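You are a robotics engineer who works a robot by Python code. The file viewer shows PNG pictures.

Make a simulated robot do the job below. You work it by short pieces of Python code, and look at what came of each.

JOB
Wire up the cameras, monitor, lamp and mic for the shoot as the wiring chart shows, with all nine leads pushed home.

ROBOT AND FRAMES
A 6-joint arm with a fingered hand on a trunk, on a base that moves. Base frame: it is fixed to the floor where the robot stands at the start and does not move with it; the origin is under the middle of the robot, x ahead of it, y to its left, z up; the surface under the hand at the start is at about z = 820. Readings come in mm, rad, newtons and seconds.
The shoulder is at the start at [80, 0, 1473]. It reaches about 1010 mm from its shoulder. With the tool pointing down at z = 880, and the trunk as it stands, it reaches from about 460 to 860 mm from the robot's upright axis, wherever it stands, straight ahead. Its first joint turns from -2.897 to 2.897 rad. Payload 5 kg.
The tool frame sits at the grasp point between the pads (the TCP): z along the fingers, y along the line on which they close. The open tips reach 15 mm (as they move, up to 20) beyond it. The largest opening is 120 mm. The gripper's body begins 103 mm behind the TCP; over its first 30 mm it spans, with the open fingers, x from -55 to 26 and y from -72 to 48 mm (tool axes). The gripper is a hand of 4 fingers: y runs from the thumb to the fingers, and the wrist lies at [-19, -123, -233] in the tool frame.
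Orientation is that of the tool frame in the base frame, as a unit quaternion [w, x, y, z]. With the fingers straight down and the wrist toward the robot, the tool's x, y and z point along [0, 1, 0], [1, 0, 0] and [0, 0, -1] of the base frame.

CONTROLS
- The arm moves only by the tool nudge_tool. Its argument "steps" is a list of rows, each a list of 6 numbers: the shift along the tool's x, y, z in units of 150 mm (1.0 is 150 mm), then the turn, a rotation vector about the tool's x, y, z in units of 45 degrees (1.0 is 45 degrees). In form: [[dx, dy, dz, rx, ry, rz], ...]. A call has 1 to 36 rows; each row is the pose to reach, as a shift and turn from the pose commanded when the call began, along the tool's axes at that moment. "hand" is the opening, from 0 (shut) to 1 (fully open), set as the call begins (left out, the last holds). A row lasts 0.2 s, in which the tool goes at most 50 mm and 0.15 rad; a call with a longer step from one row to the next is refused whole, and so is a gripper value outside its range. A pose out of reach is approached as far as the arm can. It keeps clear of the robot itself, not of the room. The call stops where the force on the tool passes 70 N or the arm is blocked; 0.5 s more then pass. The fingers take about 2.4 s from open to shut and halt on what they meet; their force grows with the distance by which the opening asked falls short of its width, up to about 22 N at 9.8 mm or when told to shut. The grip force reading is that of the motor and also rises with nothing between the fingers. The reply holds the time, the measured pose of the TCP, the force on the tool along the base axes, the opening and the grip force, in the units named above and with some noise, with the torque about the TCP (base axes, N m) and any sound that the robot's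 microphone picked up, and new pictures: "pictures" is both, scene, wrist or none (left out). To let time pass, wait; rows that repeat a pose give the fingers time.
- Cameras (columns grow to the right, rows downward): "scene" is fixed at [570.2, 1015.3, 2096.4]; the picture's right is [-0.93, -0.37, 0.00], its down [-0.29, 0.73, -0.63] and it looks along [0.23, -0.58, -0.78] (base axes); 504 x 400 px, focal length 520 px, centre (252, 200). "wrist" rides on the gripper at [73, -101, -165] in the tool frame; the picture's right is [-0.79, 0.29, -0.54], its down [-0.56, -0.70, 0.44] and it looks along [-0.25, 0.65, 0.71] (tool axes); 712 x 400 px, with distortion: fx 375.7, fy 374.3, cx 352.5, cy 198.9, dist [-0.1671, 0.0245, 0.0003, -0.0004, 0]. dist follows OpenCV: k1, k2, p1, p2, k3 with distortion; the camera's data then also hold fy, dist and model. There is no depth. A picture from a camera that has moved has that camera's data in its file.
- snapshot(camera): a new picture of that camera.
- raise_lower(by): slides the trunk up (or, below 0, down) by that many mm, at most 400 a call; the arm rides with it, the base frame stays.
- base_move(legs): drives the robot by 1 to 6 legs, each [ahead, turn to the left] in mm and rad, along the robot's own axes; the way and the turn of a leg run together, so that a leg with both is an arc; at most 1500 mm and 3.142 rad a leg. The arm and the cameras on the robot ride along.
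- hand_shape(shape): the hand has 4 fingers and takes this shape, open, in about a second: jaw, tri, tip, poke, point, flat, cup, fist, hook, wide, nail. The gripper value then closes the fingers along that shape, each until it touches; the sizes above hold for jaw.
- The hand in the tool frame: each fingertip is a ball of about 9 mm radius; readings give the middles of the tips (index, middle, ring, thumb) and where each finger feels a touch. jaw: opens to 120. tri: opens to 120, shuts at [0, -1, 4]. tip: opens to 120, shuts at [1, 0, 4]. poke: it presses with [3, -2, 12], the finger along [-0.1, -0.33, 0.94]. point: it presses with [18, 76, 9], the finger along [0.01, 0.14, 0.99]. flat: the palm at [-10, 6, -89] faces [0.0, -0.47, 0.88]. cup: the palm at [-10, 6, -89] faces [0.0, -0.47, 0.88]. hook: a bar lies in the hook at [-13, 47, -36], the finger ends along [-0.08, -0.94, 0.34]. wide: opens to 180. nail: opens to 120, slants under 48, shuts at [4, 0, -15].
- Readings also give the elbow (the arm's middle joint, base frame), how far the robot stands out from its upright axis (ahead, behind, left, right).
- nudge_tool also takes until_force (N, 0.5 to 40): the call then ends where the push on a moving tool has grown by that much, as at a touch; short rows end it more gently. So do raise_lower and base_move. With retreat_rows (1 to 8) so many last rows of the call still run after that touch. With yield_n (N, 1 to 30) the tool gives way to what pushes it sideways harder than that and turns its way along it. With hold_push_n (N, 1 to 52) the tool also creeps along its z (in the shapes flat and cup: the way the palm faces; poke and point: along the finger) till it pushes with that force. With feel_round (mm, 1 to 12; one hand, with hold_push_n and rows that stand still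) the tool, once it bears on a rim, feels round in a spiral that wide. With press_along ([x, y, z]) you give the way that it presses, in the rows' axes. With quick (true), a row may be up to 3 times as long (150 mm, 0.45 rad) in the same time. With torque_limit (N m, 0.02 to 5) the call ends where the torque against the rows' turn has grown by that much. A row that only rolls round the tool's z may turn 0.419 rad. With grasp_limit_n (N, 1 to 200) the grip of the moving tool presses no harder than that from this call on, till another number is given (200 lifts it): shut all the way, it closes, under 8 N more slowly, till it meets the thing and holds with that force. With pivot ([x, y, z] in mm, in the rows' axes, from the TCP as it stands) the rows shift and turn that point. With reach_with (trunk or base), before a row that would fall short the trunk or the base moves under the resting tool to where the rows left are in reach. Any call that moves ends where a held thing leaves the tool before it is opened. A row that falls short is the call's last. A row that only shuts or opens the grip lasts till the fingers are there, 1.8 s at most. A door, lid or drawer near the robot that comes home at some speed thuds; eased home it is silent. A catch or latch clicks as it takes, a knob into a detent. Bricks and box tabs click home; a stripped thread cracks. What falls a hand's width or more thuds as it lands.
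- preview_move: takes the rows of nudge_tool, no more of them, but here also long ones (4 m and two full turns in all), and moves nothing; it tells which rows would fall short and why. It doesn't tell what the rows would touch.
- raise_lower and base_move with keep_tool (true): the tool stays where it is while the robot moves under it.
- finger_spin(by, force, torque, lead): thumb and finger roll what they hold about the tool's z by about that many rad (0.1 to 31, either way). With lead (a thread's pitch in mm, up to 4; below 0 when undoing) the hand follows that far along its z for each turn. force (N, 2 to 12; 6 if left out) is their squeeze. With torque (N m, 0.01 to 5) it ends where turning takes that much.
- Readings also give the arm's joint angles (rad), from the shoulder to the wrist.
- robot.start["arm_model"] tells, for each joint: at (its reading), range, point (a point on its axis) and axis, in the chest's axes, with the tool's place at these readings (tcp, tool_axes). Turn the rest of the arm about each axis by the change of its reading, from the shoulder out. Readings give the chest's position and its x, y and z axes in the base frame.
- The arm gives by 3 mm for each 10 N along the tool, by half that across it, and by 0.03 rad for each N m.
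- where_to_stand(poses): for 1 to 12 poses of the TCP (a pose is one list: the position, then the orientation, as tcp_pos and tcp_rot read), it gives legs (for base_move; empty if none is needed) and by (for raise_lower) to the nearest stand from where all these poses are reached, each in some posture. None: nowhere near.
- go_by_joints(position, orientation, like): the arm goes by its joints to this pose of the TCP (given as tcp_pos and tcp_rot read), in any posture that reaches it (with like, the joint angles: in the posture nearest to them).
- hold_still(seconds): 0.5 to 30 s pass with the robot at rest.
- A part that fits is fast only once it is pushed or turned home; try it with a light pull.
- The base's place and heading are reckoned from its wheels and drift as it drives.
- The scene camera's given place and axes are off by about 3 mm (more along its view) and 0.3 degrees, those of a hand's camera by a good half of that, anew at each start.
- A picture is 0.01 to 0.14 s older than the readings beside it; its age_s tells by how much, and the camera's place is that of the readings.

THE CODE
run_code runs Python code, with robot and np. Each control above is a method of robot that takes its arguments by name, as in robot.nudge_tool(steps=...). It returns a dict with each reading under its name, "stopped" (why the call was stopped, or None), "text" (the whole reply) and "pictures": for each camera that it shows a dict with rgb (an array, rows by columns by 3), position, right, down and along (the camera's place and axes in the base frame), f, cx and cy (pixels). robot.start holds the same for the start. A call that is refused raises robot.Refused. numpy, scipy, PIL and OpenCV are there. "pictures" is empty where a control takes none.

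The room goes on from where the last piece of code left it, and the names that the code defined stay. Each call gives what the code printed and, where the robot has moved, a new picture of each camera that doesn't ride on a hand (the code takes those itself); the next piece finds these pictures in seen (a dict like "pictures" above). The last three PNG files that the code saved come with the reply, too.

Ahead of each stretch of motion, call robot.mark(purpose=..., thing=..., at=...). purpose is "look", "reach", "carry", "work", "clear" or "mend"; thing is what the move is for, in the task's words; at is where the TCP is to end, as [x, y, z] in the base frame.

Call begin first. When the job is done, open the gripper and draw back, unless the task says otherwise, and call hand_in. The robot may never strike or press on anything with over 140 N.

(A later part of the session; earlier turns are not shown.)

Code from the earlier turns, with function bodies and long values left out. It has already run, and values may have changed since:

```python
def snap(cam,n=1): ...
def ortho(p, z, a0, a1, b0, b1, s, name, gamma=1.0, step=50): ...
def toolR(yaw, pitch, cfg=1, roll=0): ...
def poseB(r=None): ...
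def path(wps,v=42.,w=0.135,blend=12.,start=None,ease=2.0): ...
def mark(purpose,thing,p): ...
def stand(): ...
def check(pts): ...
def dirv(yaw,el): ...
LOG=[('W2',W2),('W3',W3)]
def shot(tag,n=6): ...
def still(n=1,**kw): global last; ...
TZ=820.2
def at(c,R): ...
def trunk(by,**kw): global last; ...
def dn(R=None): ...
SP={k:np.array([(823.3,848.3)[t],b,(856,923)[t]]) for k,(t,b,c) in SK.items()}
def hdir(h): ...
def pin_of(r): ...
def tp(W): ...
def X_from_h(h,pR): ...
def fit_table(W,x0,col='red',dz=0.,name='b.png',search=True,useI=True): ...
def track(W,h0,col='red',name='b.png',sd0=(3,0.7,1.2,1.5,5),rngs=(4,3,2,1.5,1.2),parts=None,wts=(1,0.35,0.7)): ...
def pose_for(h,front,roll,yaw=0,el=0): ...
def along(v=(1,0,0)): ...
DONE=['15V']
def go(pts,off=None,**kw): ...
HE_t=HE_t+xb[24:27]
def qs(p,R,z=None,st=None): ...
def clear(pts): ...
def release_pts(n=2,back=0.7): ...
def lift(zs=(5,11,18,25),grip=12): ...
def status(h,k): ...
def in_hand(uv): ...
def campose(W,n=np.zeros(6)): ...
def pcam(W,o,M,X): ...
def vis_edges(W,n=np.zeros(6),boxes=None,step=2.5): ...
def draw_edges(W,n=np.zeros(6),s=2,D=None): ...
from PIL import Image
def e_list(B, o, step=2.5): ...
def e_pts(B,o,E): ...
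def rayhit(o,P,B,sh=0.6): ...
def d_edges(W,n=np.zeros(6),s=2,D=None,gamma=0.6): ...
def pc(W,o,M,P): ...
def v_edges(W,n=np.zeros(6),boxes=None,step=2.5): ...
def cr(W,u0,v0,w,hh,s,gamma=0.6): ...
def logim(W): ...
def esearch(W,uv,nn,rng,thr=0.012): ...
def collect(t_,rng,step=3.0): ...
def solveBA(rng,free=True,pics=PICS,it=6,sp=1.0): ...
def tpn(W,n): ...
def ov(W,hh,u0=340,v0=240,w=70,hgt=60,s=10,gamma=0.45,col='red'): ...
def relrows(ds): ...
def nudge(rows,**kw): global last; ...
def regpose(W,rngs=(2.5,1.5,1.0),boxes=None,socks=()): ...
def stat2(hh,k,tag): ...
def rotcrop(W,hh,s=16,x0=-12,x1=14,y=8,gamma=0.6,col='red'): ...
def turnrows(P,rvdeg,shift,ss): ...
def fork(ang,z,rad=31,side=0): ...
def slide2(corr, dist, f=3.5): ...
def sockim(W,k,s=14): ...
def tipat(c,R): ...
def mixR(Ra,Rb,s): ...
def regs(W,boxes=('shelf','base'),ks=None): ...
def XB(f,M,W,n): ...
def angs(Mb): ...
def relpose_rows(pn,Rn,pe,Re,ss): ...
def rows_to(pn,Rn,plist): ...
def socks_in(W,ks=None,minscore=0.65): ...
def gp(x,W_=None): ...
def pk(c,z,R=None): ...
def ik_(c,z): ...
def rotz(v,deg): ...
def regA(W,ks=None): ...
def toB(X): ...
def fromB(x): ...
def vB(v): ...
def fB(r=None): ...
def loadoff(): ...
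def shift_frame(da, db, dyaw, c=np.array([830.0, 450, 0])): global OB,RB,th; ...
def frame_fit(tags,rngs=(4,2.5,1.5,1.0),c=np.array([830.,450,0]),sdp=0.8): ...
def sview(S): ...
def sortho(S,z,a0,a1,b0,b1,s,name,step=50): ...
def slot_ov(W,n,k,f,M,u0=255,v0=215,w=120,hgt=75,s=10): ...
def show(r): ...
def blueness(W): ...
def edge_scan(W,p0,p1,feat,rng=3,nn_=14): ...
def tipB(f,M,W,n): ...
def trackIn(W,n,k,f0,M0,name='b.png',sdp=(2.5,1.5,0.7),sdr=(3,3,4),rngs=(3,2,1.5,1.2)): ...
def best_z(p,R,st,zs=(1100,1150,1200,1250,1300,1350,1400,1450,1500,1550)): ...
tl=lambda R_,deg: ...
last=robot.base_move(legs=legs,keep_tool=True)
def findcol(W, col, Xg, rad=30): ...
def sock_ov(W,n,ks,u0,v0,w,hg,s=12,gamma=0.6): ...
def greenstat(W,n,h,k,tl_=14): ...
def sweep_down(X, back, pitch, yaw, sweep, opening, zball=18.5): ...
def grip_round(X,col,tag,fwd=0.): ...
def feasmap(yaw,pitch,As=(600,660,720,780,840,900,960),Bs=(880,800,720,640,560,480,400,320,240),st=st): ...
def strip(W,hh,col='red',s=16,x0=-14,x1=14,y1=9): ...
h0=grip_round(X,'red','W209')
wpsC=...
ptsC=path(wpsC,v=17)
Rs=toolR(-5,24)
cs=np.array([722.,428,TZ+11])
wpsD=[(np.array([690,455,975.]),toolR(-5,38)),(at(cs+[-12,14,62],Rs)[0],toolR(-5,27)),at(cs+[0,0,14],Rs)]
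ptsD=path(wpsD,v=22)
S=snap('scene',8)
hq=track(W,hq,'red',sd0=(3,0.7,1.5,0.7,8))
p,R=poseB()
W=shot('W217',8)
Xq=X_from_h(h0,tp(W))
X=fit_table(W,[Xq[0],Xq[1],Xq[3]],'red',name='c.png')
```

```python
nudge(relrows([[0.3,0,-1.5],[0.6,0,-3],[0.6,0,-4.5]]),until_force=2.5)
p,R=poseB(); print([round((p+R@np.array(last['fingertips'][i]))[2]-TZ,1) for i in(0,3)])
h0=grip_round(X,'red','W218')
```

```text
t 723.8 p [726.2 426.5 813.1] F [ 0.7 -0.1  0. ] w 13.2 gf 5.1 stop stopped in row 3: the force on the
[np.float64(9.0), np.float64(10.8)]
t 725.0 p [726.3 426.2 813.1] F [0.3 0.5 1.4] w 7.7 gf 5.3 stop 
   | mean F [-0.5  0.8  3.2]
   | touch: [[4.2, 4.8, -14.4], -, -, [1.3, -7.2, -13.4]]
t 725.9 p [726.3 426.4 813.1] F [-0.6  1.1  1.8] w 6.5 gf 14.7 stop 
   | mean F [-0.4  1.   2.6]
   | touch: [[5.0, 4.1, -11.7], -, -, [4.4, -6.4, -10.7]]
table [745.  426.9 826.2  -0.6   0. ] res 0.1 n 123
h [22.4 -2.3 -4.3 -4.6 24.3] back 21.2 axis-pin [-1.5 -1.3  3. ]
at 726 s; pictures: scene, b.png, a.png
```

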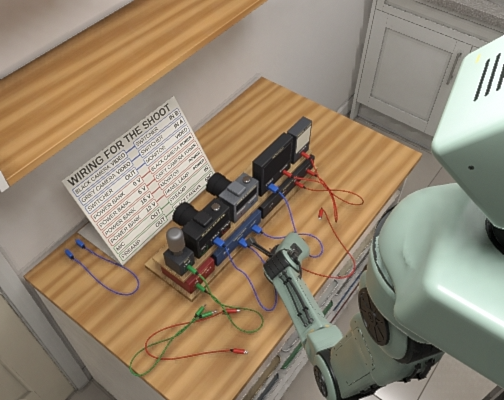

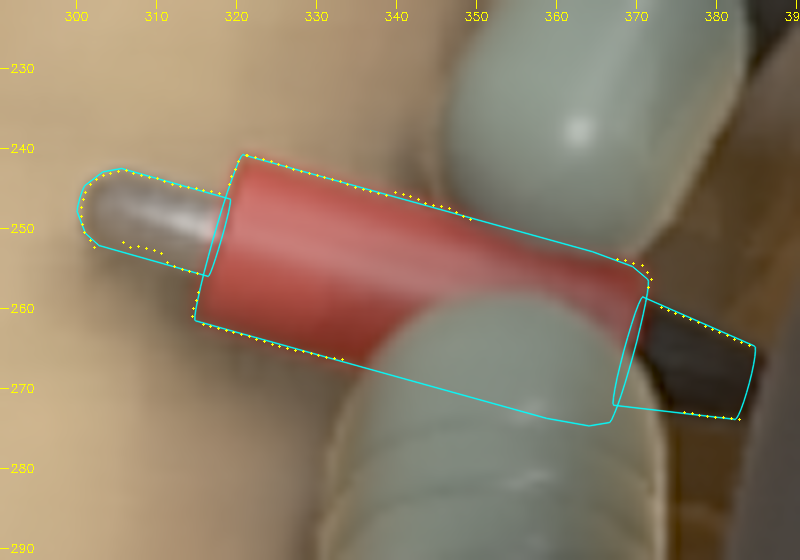

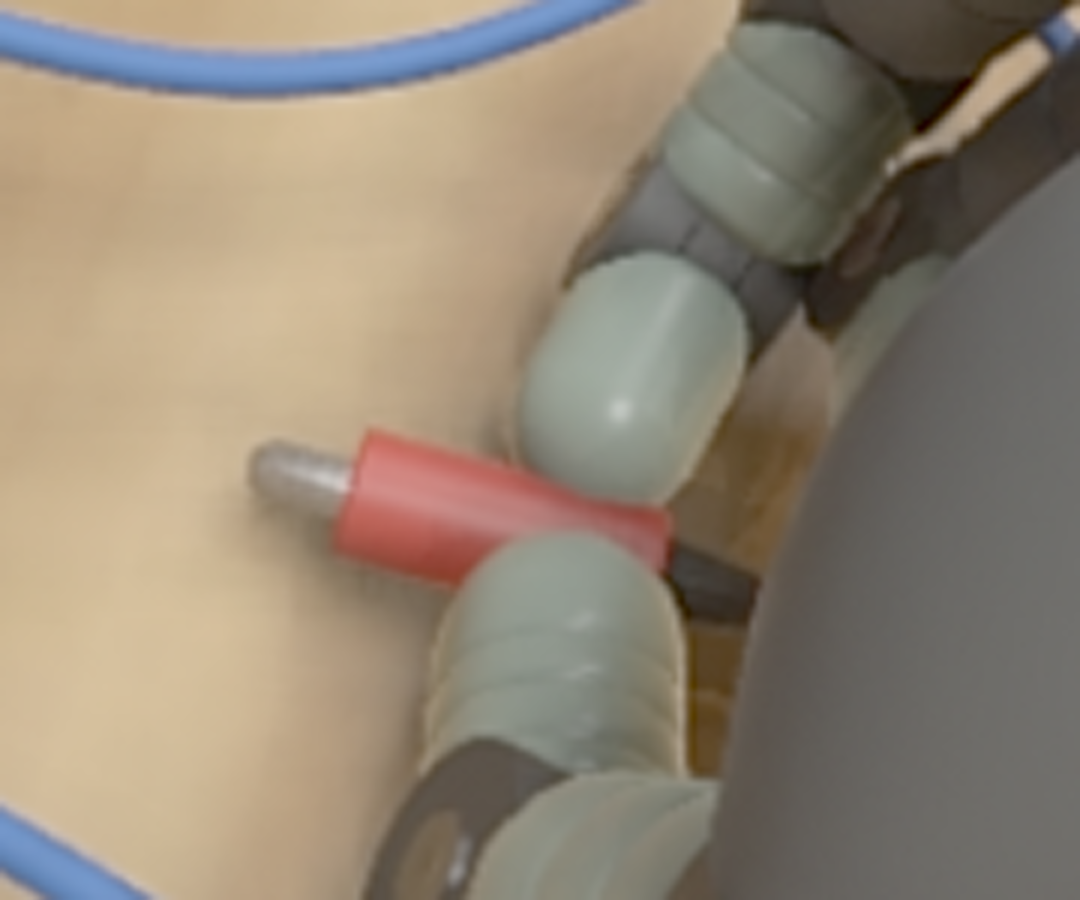

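```python
k='GC_PWR'; p,R=poseB()
pe,Re=pose_for(h0,SP[k]+[-22,0,0],0)
wps=[(p+[8,0,62],R),(pe+[-26,0,-2],Re),(pe,Re)]
pts=lift()+path(wps,start=lift()[-1],v=26); q=check(pts); clear(pts)
mark('carry','red lead plug to GREY CAMERA POWER',pose_for(h0,SP[k],0)[0])
go(pts)
W=shot('W219',10)
n=regA(W); h=track(W,h0,'red',sd0=(3,0.7,1.5,0.5,5)); t_=greenstat(W,n,h,k,9.5); greenstat(W,n,h0,k,9.5)
o,Mc=campose(W,n); uv=pc(W,o,Mc,SP[k][None])[0]
Image.fromarray(sock_ov(W,n,[k],int(uv[0])-25,int(uv[1])-30,80,60,12)).save('c.png'); print(last['fingertips'])
```

```text
n 10 qmin [ 0.48  0.05  1.24 -0.59 -1.    1.45] qmax [ 0.59  0.18  1.45 -0.51 -0.74  1.55] nan 0 maxstep 0.07
clearance cam, wrist, body [ 85. 134.  58.] at rows [9 9 9]
t 728.3 p [810.3 433.7 906.9] F [-0.9  0.1 -0.4] w 5.9 gf 14.8 stop 
   | touch: [[5.3, 5.6, -11.3], -, -, [5.7, -6.1, -11.0]]
reg [-1.1  1.3 -0.3 -4.9  2.   1. ] sd [0.05 0.12 0.11] 0.35 401 []
held [22.6 -2.5 -4.9 -4.6 22.3] res 0.12 | back 21.3 axis-pin [-1.4 -2.1  2.9] | bench [829.1 434.7 920.5  -0.1   1.5]
front [-20.79   0.51  -3.6 ] tip [-11.3    0.5   -3.36] [-0.1  1.4]
front [-20.81   0.37  -4.28] tip [-11.31   0.36  -4.37] [-0.1 -0.5]
[[5.4, 12.7, -14.6], [-10.8, -2.9, -69.2], [-33.7, -4.5, -77.5], [3.3, -11.6, -17.1]]
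at 728 s; pictures: scene, b.png, c.png
```

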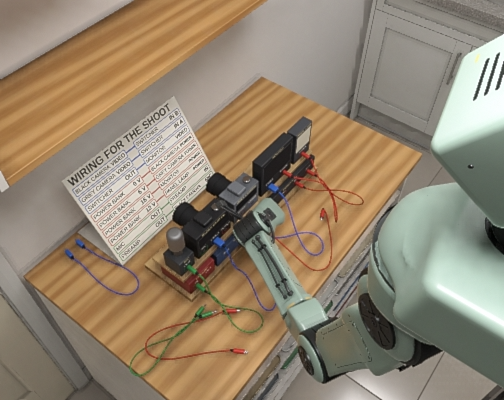

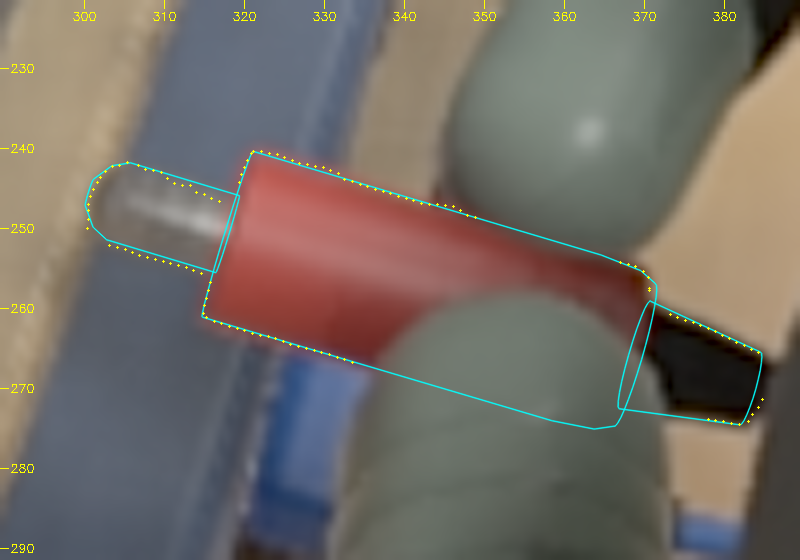

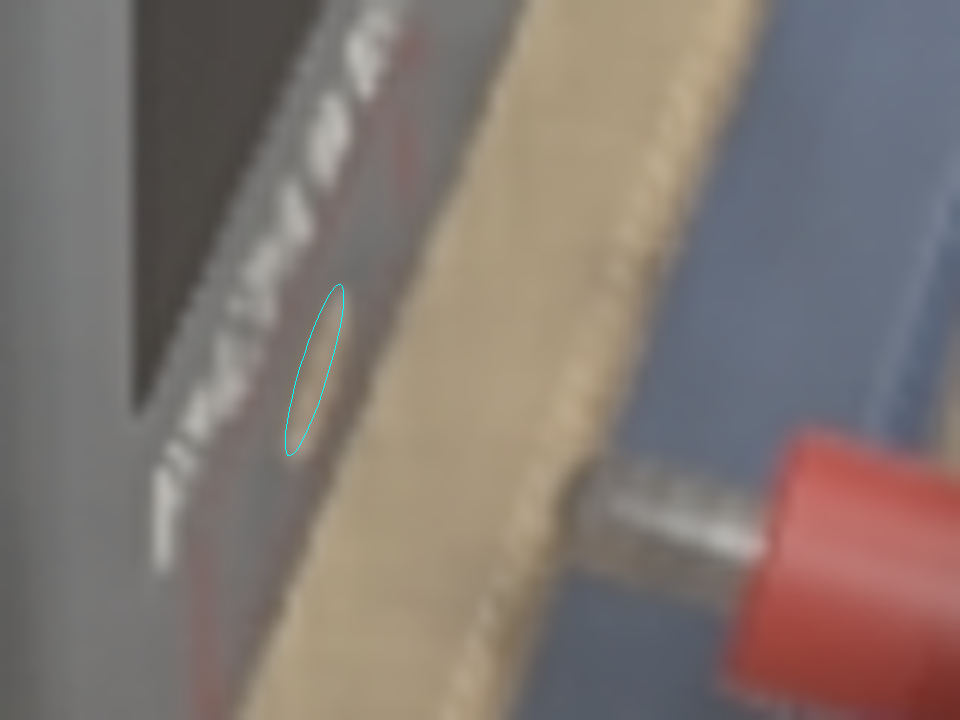

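```python
Wq=dict(LOG)['W218']; nq=regA(Wq)
def seat_reg(Wq,nq,h0,zc=TZ+5.7):
    # slide the table seat along the camera rays so that the plug lies on the bench in the registered pose
    p,R=tpn(Wq,nq); o=np.array(HE_t); out=[]
    for s_ in (0,-25):
        q=h0[:3]+s_*hdir(h0); d=q-o; zq=(p+R@o)[2]; t=(zc-zq)/(R@d)[2]; out.append(o+t*d)
    d=out[0]-out[1]; d/=np.linalg.norm(d); return np.r_[out[0],np.degrees(np.arcsin(d[1])),np.degrees(np.arctan2(d[2],d[0]))]
h0r=seat_reg(Wq,nq,h0); pin=pin_of(Wq['r']); s=(pin-h0r[:3])@hdir(h0r); print(h0.round(1),h0r.round(1),(h0r[:3]+s*hdir(h0r)-pin).round(1))
hr=track(W,h0r,'red',sd0=(3,0.4,0.7,0.5,5)); t_=greenstat(W,n,hr,k,9.5)
```

```text
reg [-1.9  2.6  2.5  3.2  3.1  5.3] sd [0.09 0.23 0.16] 0.17 190 [('5V', [-0.0, 0.4]), ('9V', [-0.0, 0.2])]
[22.4 -2.3 -4.3 -4.6 24.3] [21.6 -0.7 -1.7 -4.7 24.1] [-2.4  0.4  5.6]
held [21.8 -0.8 -2.3 -4.7 22.5] res 0.13 | back 21.4 axis-pin [-2.3 -0.4  5.4] | bench [829.3 433.  917.8   0.    1.3]
front [-20.62  -1.18  -6.34] tip [-11.12  -1.17  -6.14] [0.1 1.2]
at 728 s; pictures: b.png
```

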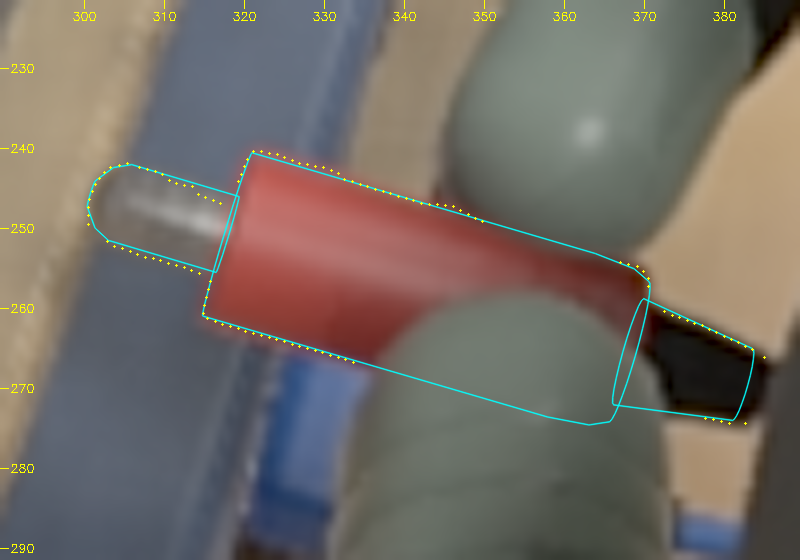

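```python
nudge(relrows([[1.5,0.5,3],[3.5,1.1,6],[6,1.1,6]]))
W=shot('W220',10); n=regA(W); hr=track(W,hr,'red',sd0=(3,0.4,0.7,0.5,5)); t_=greenstat(W,n,hr,k,9.5)
Image.fromarray(sock_ov(W,n,[k],265,215,80,60,12)).save('c.png'); print(last['fingertips'])
```

```text
t 729.2 p [815.6 435.1 914.3] F [-0.7 -0.  -0.7] w 5.9 gf 14.4 stop 
   | touch: [[5.0, 5.4, -10.7], -, -, [6.0, -5.9, -10.1]]
reg [-1.   1.3  0.3 -4.9  0.7  0.5] sd [0.05 0.11 0.1 ] 0.29 365 []
held [21.9 -0.9 -2.4 -4.7 22.3] res 0.17 | back 21.4 axis-pin [-2.2 -0.5  5.3] | bench [834.6 434.4 925.4   0.    1.5]
front [-15.17   0.22   1.89] tip [-5.67  0.24  2.14] [0.1 1.5]
[[5.4, 12.7, -14.6], [-10.8, -2.9, -69.2], [-33.7, -4.5, -77.5], [3.3, -11.6, -17.1]]
at 729 s; pictures: scene, b.png, c.png
```

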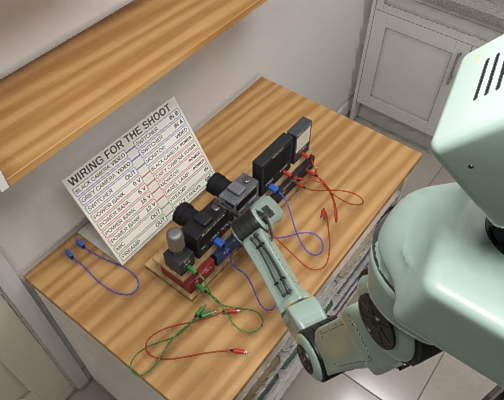

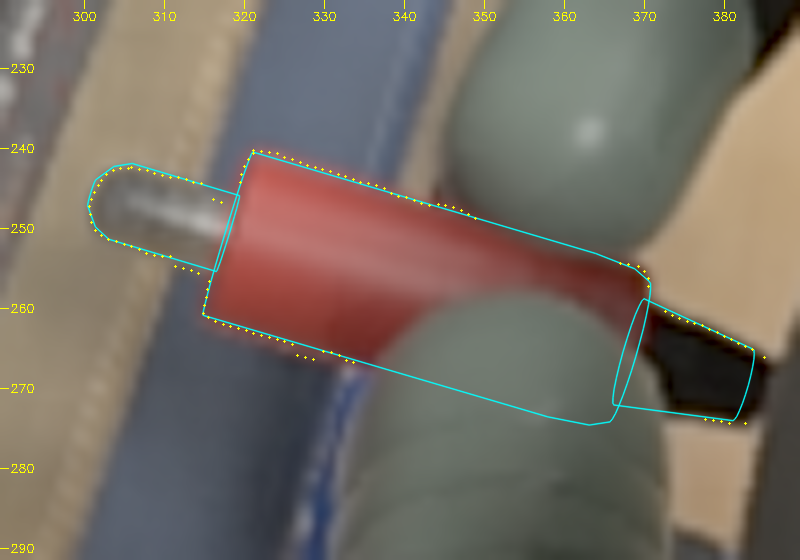

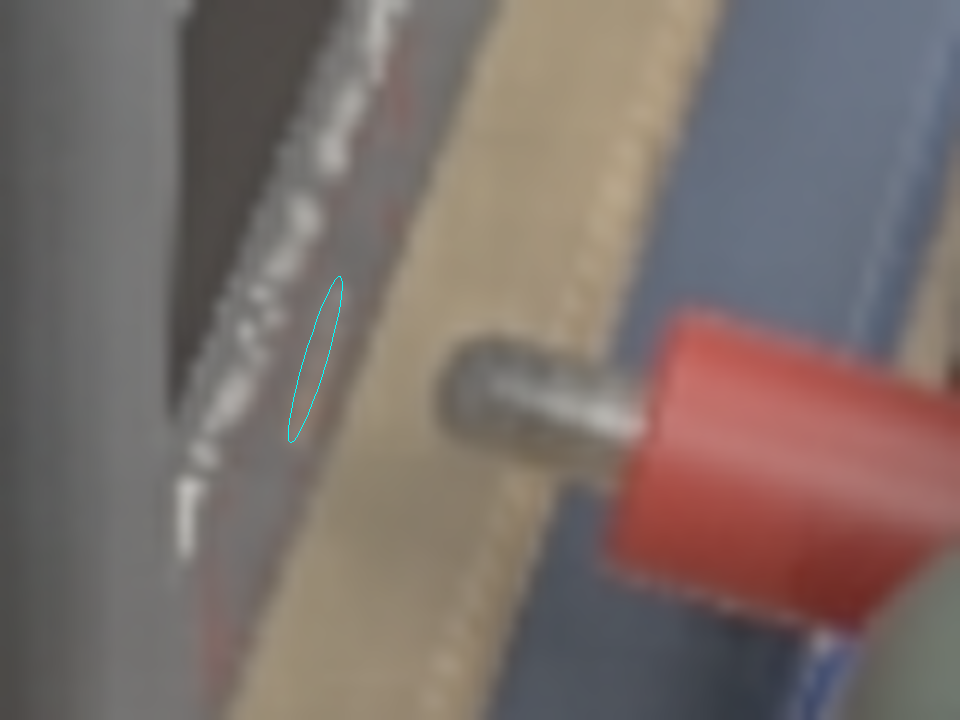

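```python
nudge(relrows([[1.0,-0.4,-2.5],[3.0,-0.4,-2.5]]))
W=shot('W221',10); n=regA(W); t_=greenstat(W,n,hr,k,9.5)
Image.fromarray(sock_ov(W,n,[k],265,215,80,60,12)).save('c.png')
```

```text
t 729.9 p [818.3 435.5 913.5] F [ 0.1  0.3 -0.8] w 5.9 gf 15.4 stop 
   | touch: [[4.5, 4.6, -11.3], -, -, [6.6, -5.9, -11.7]]
reg [-0.8  1.2 -0.5 -5.8  1.   0.3] sd [0.05 0.12 0.09] 0.3 353 []
front [-12.27   0.57   0.27] tip [-2.78  0.58  0.52] [0.1 1.5]
at 730 s; pictures: scene, c.png
```

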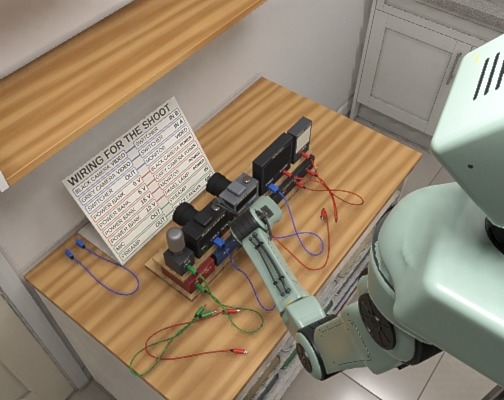

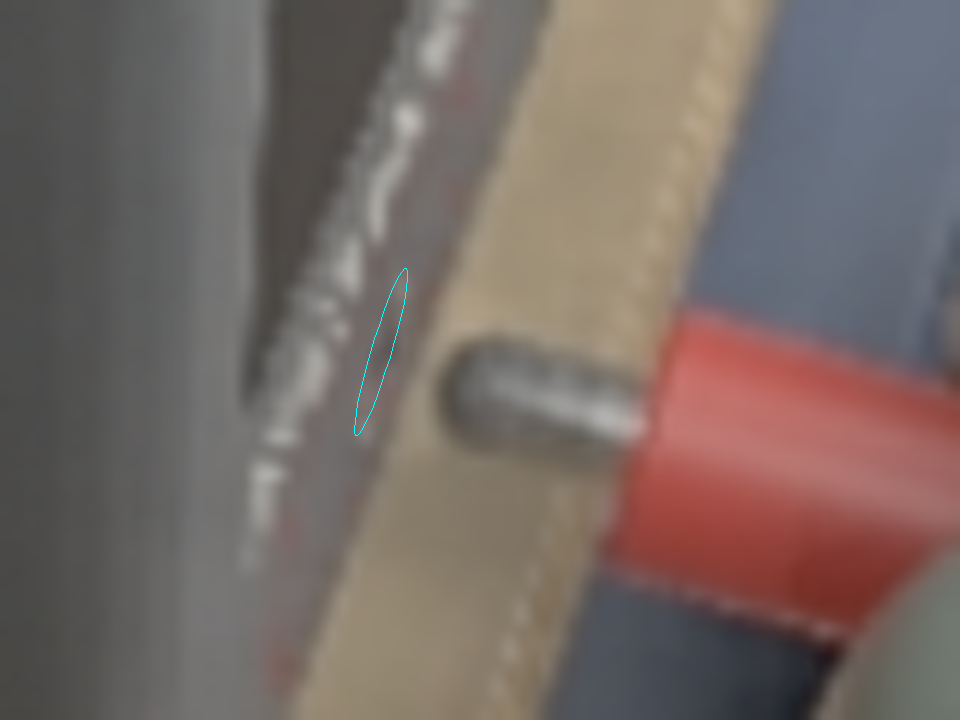

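```python
mark('work','red lead plug into GREY CAMERA POWER',poseB()[0]+[12,-0.5,-0.7])
nudge(relrows([[1.5,-0.5,-0.8],[4,-0.5,-0.8],[6.5,-0.5,-0.8],[8.5,-0.5,-0.8]]),until_force=3.5)
W=shot('W222',10); n=regA(W); t_=greenstat(W,n,hr,k,9.5)
Image.fromarray(np.hstack([sock_ov(W,n,[k],285,215,70,60,9),ov(W,hr,285,215,110,60,9,0.6,'red')])).save('a.png')
```

```text
t 731.5 p [824.2 433.7 912.1] F [ 0.  -0.7  0. ] w 5.8 gf 15.0 stop stopped in row 4: the force on the
   | touch: [[3.4, 5.7, -10.7], -, -, [4.6, -5.4, -10.6]]
reg [-0.7  1.5  0.1 -3.8  2.4  1.2] sd [0.05 0.16 0.11] 0.29 342 []
front [-6.28 -0.88 -0.51] tip [ 3.21 -0.87 -0.27] [0.1 1.5]
at 732 s; pictures: scene, a.png
```

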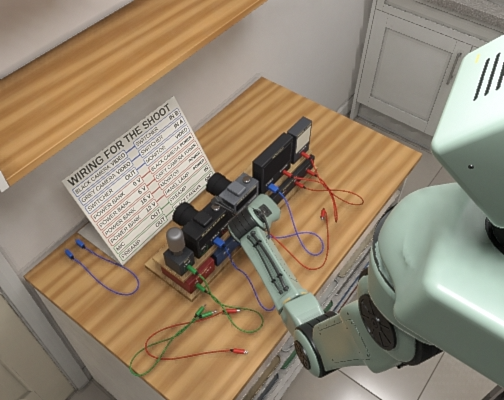

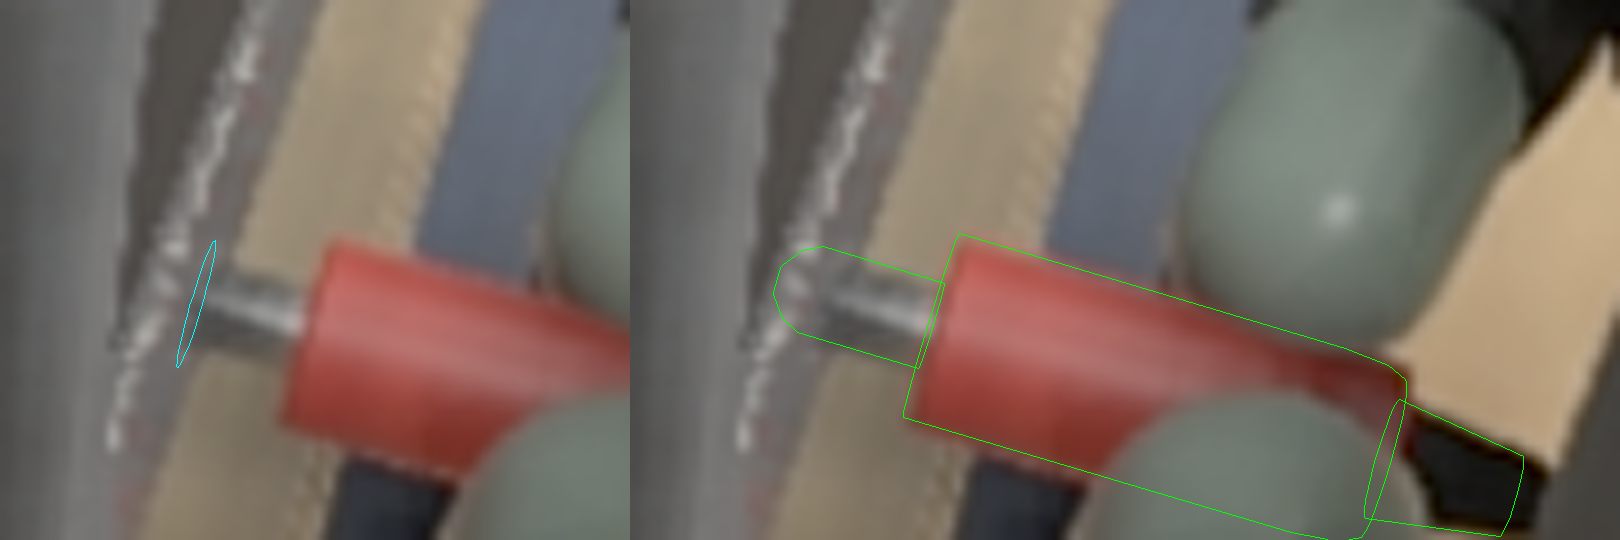

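```python
nudge(relrows([[2,0.4,0.1],[4,0.6,0.2],[5,0.6,0.2],[5,0.6,0.2],[5,0.6,0.2]]),hand=0,grasp_limit_n=20,hold_push_n=17,press_along=along())
W=shot('W223',10); n=regA(W); t_=greenstat(W,n,hr,k,9.5)
Image.fromarray(np.hstack([sock_ov(W,n,[k],290,215,70,60,9),ov(W,hr,290,215,110,60,9,0.6,'red')])).save('a.png')
S=snap('scene',8); sortho(S,TZ+4,540,900,120,560,2.4,'c.png')
```

```text
t 732.8 p [832.9 435.5 913.6] F [-12.4   0.8   1.8] w 5.5 gf 20.1 stop 
   | mean F [-10.9   0.1   1. ]
   | touch: [[3.0, 6.0, -10.8], -, -, [4.2, -5.7, -11.6]]
   | heard: snap
reg [-0.4  2.8  0.7  1.9  0.2  1.9] sd [0.09 0.21 0.2 ] 0.61 346 []
front [2.74 2.11 1.5 ] tip [12.24  2.1   1.73] [-0.1  1.4]
at 733 s; pictures: scene, a.png, c.png
```

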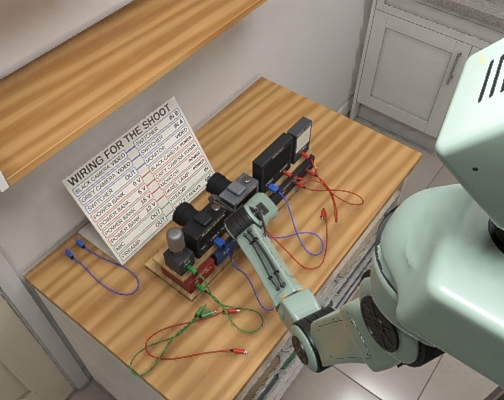

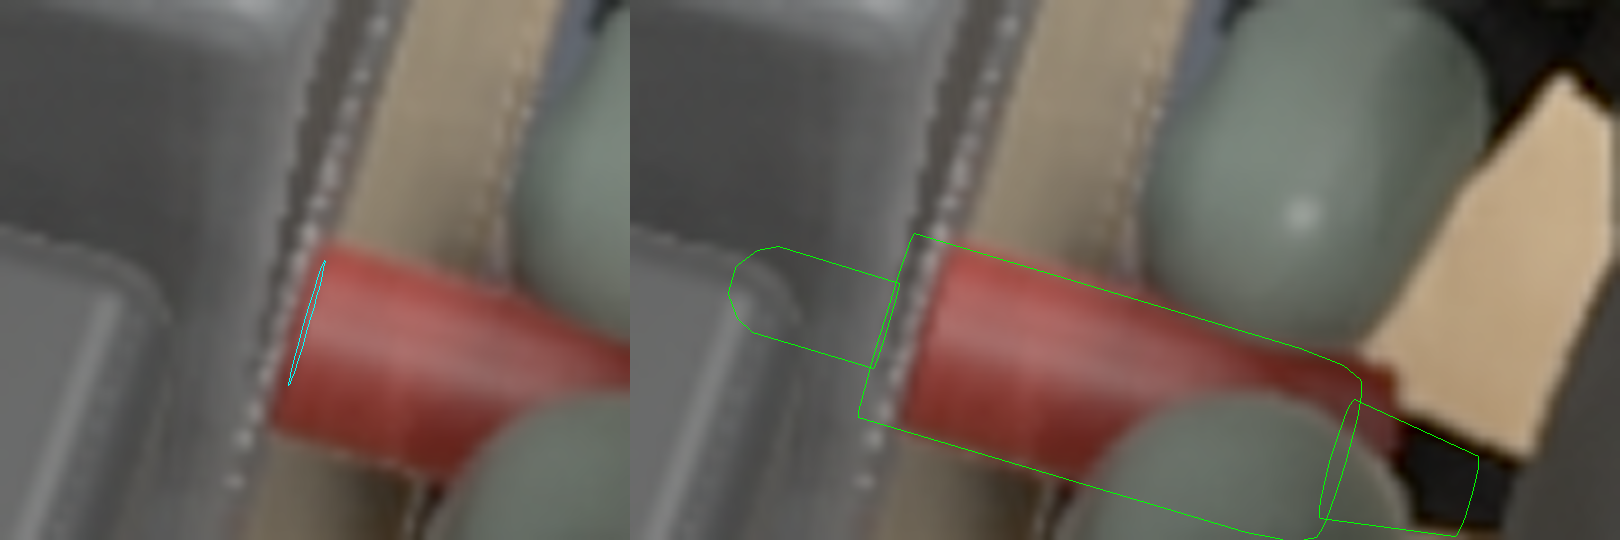

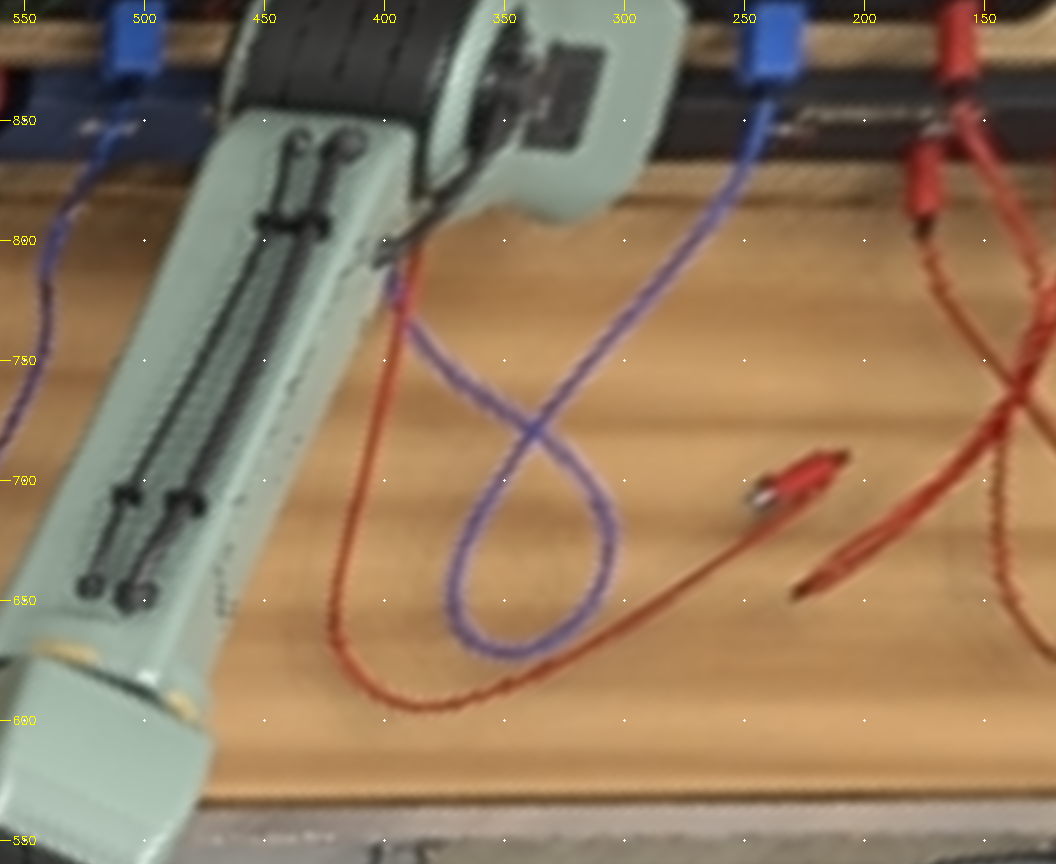

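```python
DONE.append('GC_PWR')
for tg,Wk in LOG[::-1]:
    if Wk['r'].get('shape')=='nail' and 40<Wk['r']['width']<100: print(tg,Wk['r']['width'],Wk['r']['fingertips']); 
IDX60=np.array([4.5,39.,3.])
Rd=toolR(-45,20,1,6)
def idx_at(c,R,t=IDX60): return (np.array(c,float)-R@t,R)
for c_ in ([624,398,TZ+11],[605,440,TZ+11],[590,485,TZ+11]):
    print(qs(*idx_at(c_,Rd)), (idx_at(c_,Rd)[0]+Rd@np.array([2,-39,2.])).round(0))
print(qs(*at([676,270,TZ+11],toolR(-58,24))), qs(*at(SP['5V']-[45,0,-5],toolR(-5,24))))
```

```text
W22 47.7 [[2.8, 32.9, -15.3], [-11.0, -3.8, -55.3], [-32.9, -7.9, -66.1], [3.4, -30.5, -17.7]]
W21 47.0 [[1.5, 32.1, -14.5], [-11.0, -3.8, -55.3], [-32.9, -7.9, -66.1], [4.4, -33.8, -17.1]]
W17 59.7 [[-0.2, 38.9, -4.6], [-10.6, -5.0, -55.8], [-33.5, -9.4, -66.2], [1.1, -40.8, -7.2]]
W16 60.2 [[0.5, 39.5, -5.5], [-10.6, -5.0, -55.8], [-33.5, -9.4, -66.2], [1.1, -40.8, -7.2]]
W15 60.0 [[0.5, 39.5, -5.5], [-10.6, -5.0, -55.8], [-33.5, -9.4, -66.2], [1.1, -40.8, -7.2]]
W14 60.0 [[0.5, 39.5, -5.5], [-10.6, -5.0, -55.8], [-33.5, -9.4, -66.2], [1.1, -40.8, -7.2]]
(array([ 0.53,  0.08,  1.34, -0.63, -1.33,  2.1 ]), np.float64(0.68)) [677. 455. 839.]
(array([ 0.46, -0.01,  1.45, -0.63, -1.38,  2.15]), np.float64(0.62)) [658. 497. 839.]
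(array([ 0.35, -0.09,  1.53, -0.63, -1.45,  2.23]), np.float64(0.56)) [643. 542. 839.]
None (array([ 0.7 ,  0.35,  0.94, -0.53, -0.67,  1.43]), np.float64(0.59))
at 733 s; pictures: none, as the robot has not moved
```

```python
import inspect
S=snap('scene',8)
print(type(S))
try:
    sortho(S,TZ+3,560,1240,100,940,1.1,'a.png')
except Exception as e: print(e)
Image.fromarray(np.clip(S['rgb'],0,255).astype(np.uint8)).resize((1260,1000),Image.LANCZOS).save('b.png')
```

```text
<class 'dict'>
at 733 s; pictures: a.png, b.png
```

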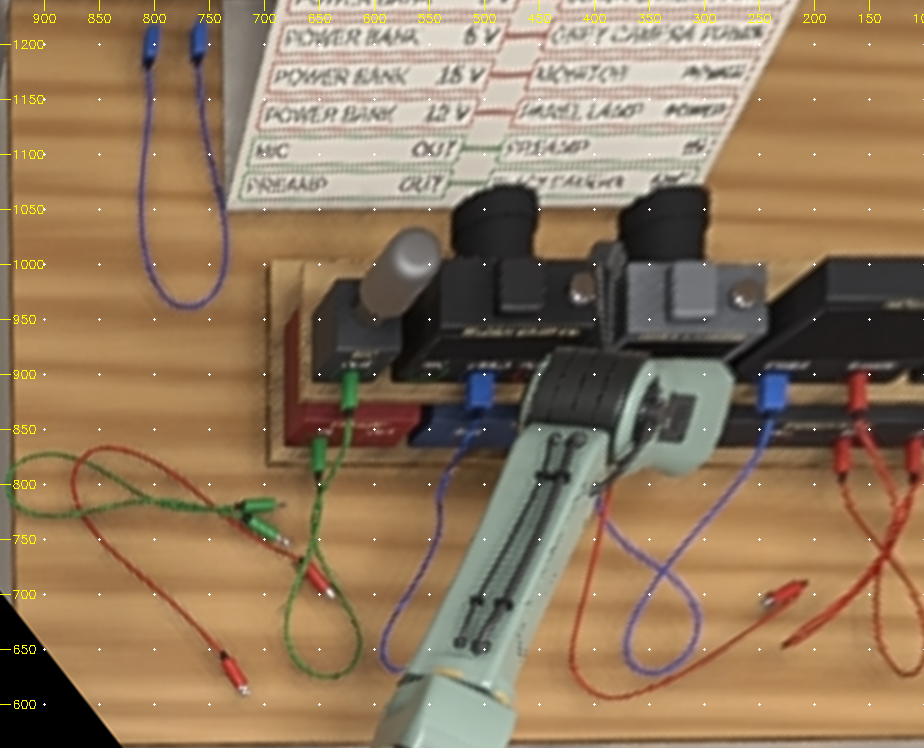

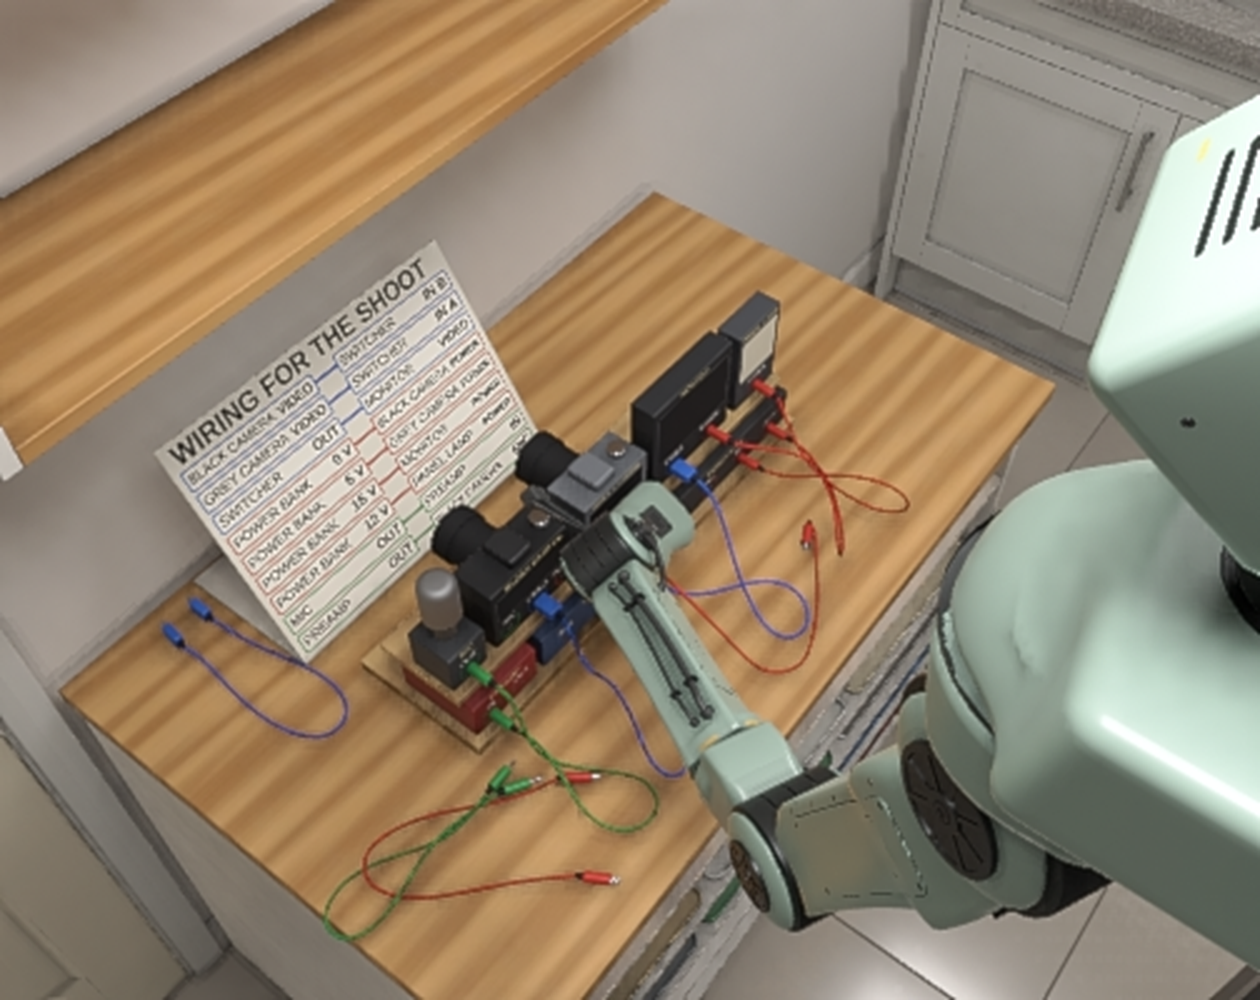

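```python
IDXN=np.array([0.5,39.5,-5.5])
Rd=toolR(-45,20,1,9)
for c in ([624,398,TZ+9],[590,485,TZ+9],[624,398,TZ+60]):
    print([qs(*idx_at(c,Rd,IDXN),z=z) for z in (1450,1500,1552)])
p0,R0,rel=release_pts(2,0.7)
w1=(p0+[-6,0,22],R0); w2=(p0+[-45,0,50],R0)
pts=path([w1,w2],v=16,w=0.1,blend=8,start=(p0,R0))
mark('clear','red lead in grey camera power',w2[0])
go(rel+pts,off=loadoff(),hand=22/120)
W=shot('relGC',4); Image.fromarray(W['rgb']).save('a.png')
```

```text
[(array([ 0.56,  0.06,  1.66, -0.56, -1.55,  1.92]), np.float64(0.46)), (array([ 0.56,  0.07,  1.5 , -0.56, -1.42,  1.99]), np.float64(0.59)), (array([ 0.56,  0.1 ,  1.32, -0.58, -1.29,  2.08]), np.float64(0.72))]
[(array([ 0.39, -0.11,  1.84, -0.58, -1.65,  2.05]), np.float64(0.36)), (array([ 0.39, -0.1 ,  1.69, -0.58, -1.53,  2.13]), np.float64(0.48)), (array([ 0.39, -0.08,  1.52, -0.59, -1.4 ,  2.21]), np.float64(0.61))]
[(array([ 0.56,  0.08,  1.79, -0.56, -1.67,  1.84]), np.float64(0.34)), (array([ 0.56,  0.06,  1.66, -0.56, -1.55,  1.91]), np.float64(0.46)), (array([ 0.56,  0.07,  1.5 , -0.56, -1.42,  2.  ]), np.float64(0.59))]
t 734.8 p [787.  435.7 962.3] F [-0.4 -0.   0.6] w 22.0 gf 0.2 stop
at 735 s; pictures: scene, a.png
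```

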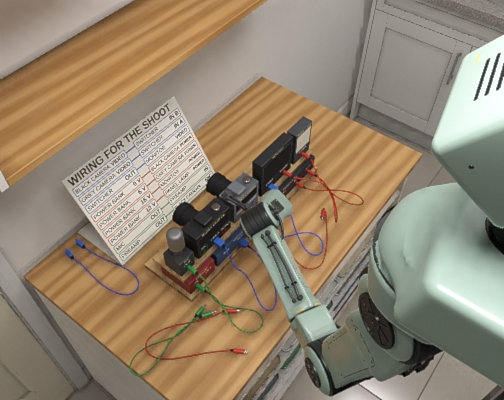

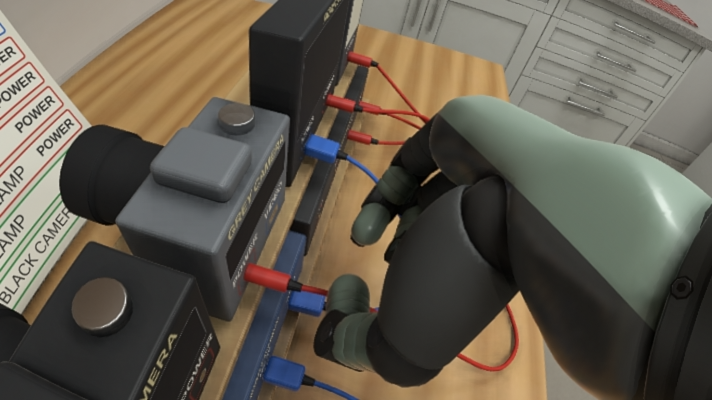

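```python
tg=idx_at([626,396,TZ+150],Rd,IDXN)
pts=path([tg],v=36,w=0.12,blend=10)
check(pts)
mark('reach','red lead (its cord, to turn the free plug)',idx_at([626,396,TZ+9],Rd,IDXN)[0])
go(pts,hand=60/120)
trunk(-105)
print(last['fingertips'],stand())
W=shot('bight',6); Image.fromarray(W['rgb']).save('a.png')
ortho(W,TZ+2,560,800,150,600,2,'b.png')
```

```text
n 7 qmin [ 0.5   0.07  1.62 -0.56 -1.64  1.43] qmax [ 0.57  0.12  1.76 -0.5  -1.19  1.85] nan 0 maxstep 0.09
t 736.6 p [654.7 422.7 970.2] F [-0.4  0.6  0.9] w 59.9 gf 0.1 stop 
t 738.4 p [655.4 422.6 867.6] F [0.2 0.3 0.4] w 59.9 gf 0.1 stop 
[[0.8, 39.0, -5.7], [-11.0, -3.8, -56.4], [-33.3, -9.3, -66.0], [-0.4, -39.4, -5.9]] (np.float64(222.27380808052843), np.float64(767.9528138352654), np.float64(0.8124097852290002), np.float64(1445.4999999999998))
at 738 s; pictures: scene, a.png, b.png
```

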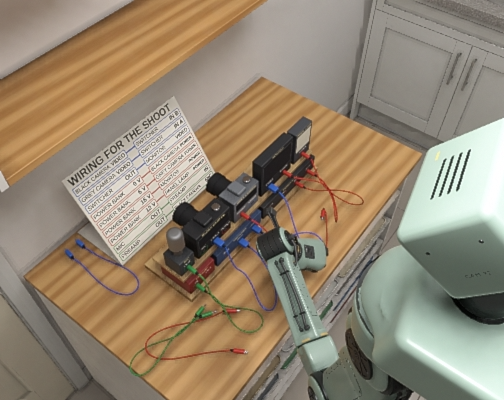

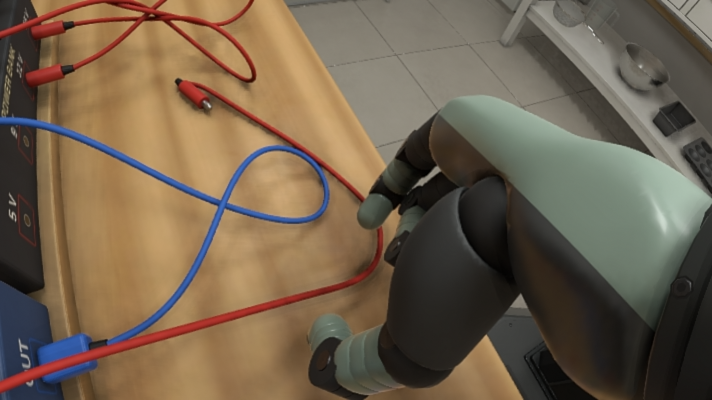

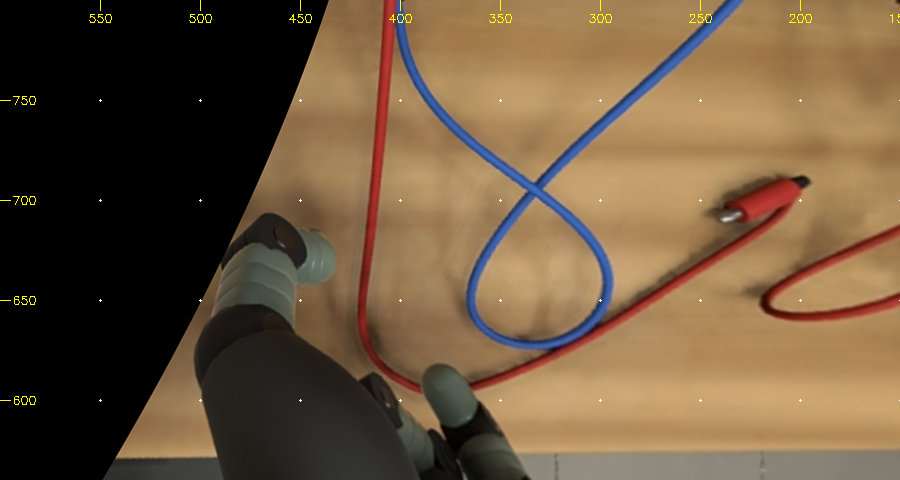

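```python
IDXN=np.array([0.8,39.0,-5.7])
pts=path([idx_at([627,394,TZ+22],Rd,IDXN),idx_at([627,394,TZ+6],Rd,IDXN)],v=5,w=0.07,blend=5)
go(pts,until_force=2.0)
p,R=poseB(); ft=np.array(last['fingertips']); print('idx',(p+R@ft[0]-[0,0,TZ]).round(1),'thumb',(p+R@ft[3]-[0,0,TZ]).round(1))
ci=p+R@ft[0]
e=np.array([598,484,ci[2]+0.6])
pts=path([idx_at(ci+[-3,8,0.6],Rd,IDXN),idx_at(e,Rd,IDXN)],v=12,w=0.1,blend=6)
mark('work','red lead (draw its cord to turn the free plug)',pts[-1][0])
go(pts)
W=shot('drag',6); Image.fromarray(W['rgb']).save('a.png')
ortho(W,TZ+3,560,800,150,600,2,'b.png')
```

```text
t 740.7 p [656.4 421.7 832.8] F [-1.  -0.5  0.6] w 59.9 gf 0.1 stop stopped in row 9: the force on the
   | touch: [[-6.1, 36.4, 4.4], -, -, -]
idx [627.6 394.7  12. ] thumb [681.7 450.2  24.2]
t 743.0 p [629.5 510.6 832.9] F [-0.9 -0.2 -0.3] w 59.9 gf 0.1 stop 
   | heard: thud
at 744 s; pictures: scene, a.png, b.png
```

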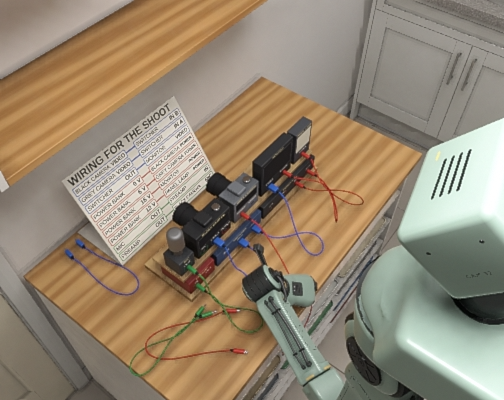

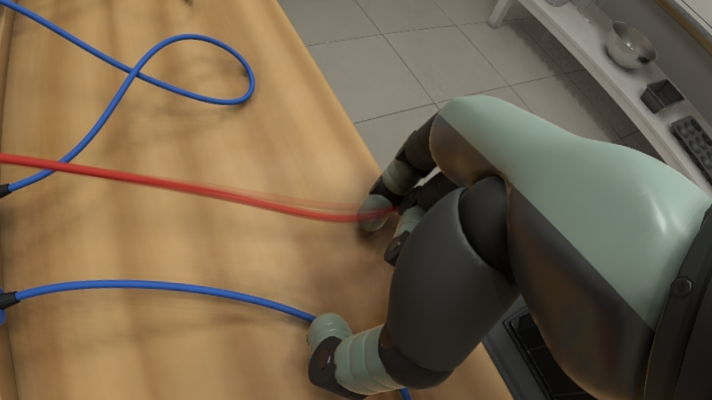

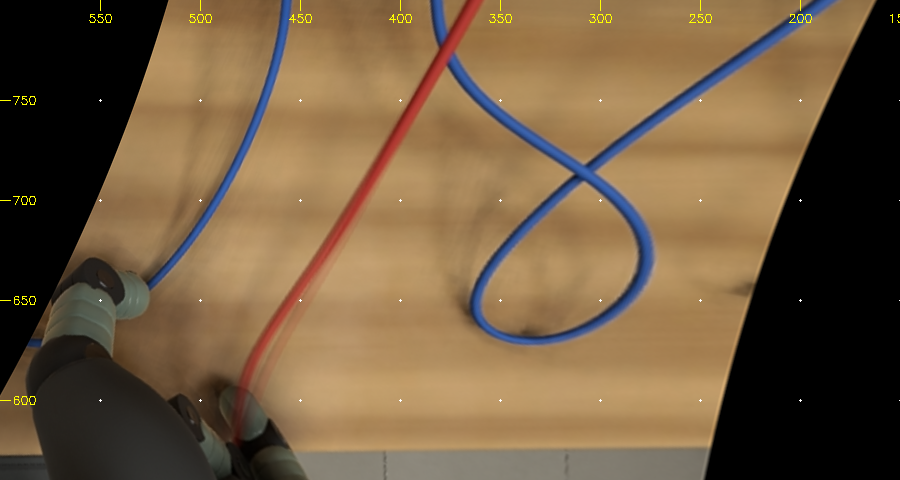

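```python
W=shot('drag2',6); Image.fromarray(W['rgb']).save('a.png')
Image.fromarray(cr(W,300,150,200,150,5,0.55)).save('b.png')
S=snap('scene',8)
Image.fromarray(S['rgb'][220:400,200:400]).resize((1200,1080),Image.LANCZOS).save('c.png')
print(last['text'])
```

```text
clock: 743.0
tcp_pos: [761.6, 315.9, 832.9]
tcp_rot: [0.02, 0.837, -0.513, 0.189]
contact_force: [-0.9, 0.1, -0.3]
ft_torque: [0.02, 0.0, -0.01]
width: 59.9
finger_force: 0.1
shape: nail
fingertips: [[0.2, 40.4, -4.8], [-11.0, -3.8, -56.4], [-33.3, -9.3, -66.0], [1.1, -39.8, -6.4]]
joint angles: [0.394, -0.087, 0.0, 1.845, -0.579, -1.665, 2.039]
elbow: [521.0, 653.5, 1036.3]
joints allow a turn about the tool's z of: [0.698, -0.524]
trunk travel left (down, up): [-725.0, 115.0]
robot x, y, heading: [442.7, 673.9, -0.27]
stands out: [487.0, 296.0, 338.0, 338.0]
chest position: [443.0, 677.1, 1445.5]
chest axes: [[0.9642, -0.265, 0.0], [0.265, 0.9642, 0.0], [0.0, 0.0, 1.0]]
heard: thud
at 749 s; pictures: a.png, b.png, c.png
```

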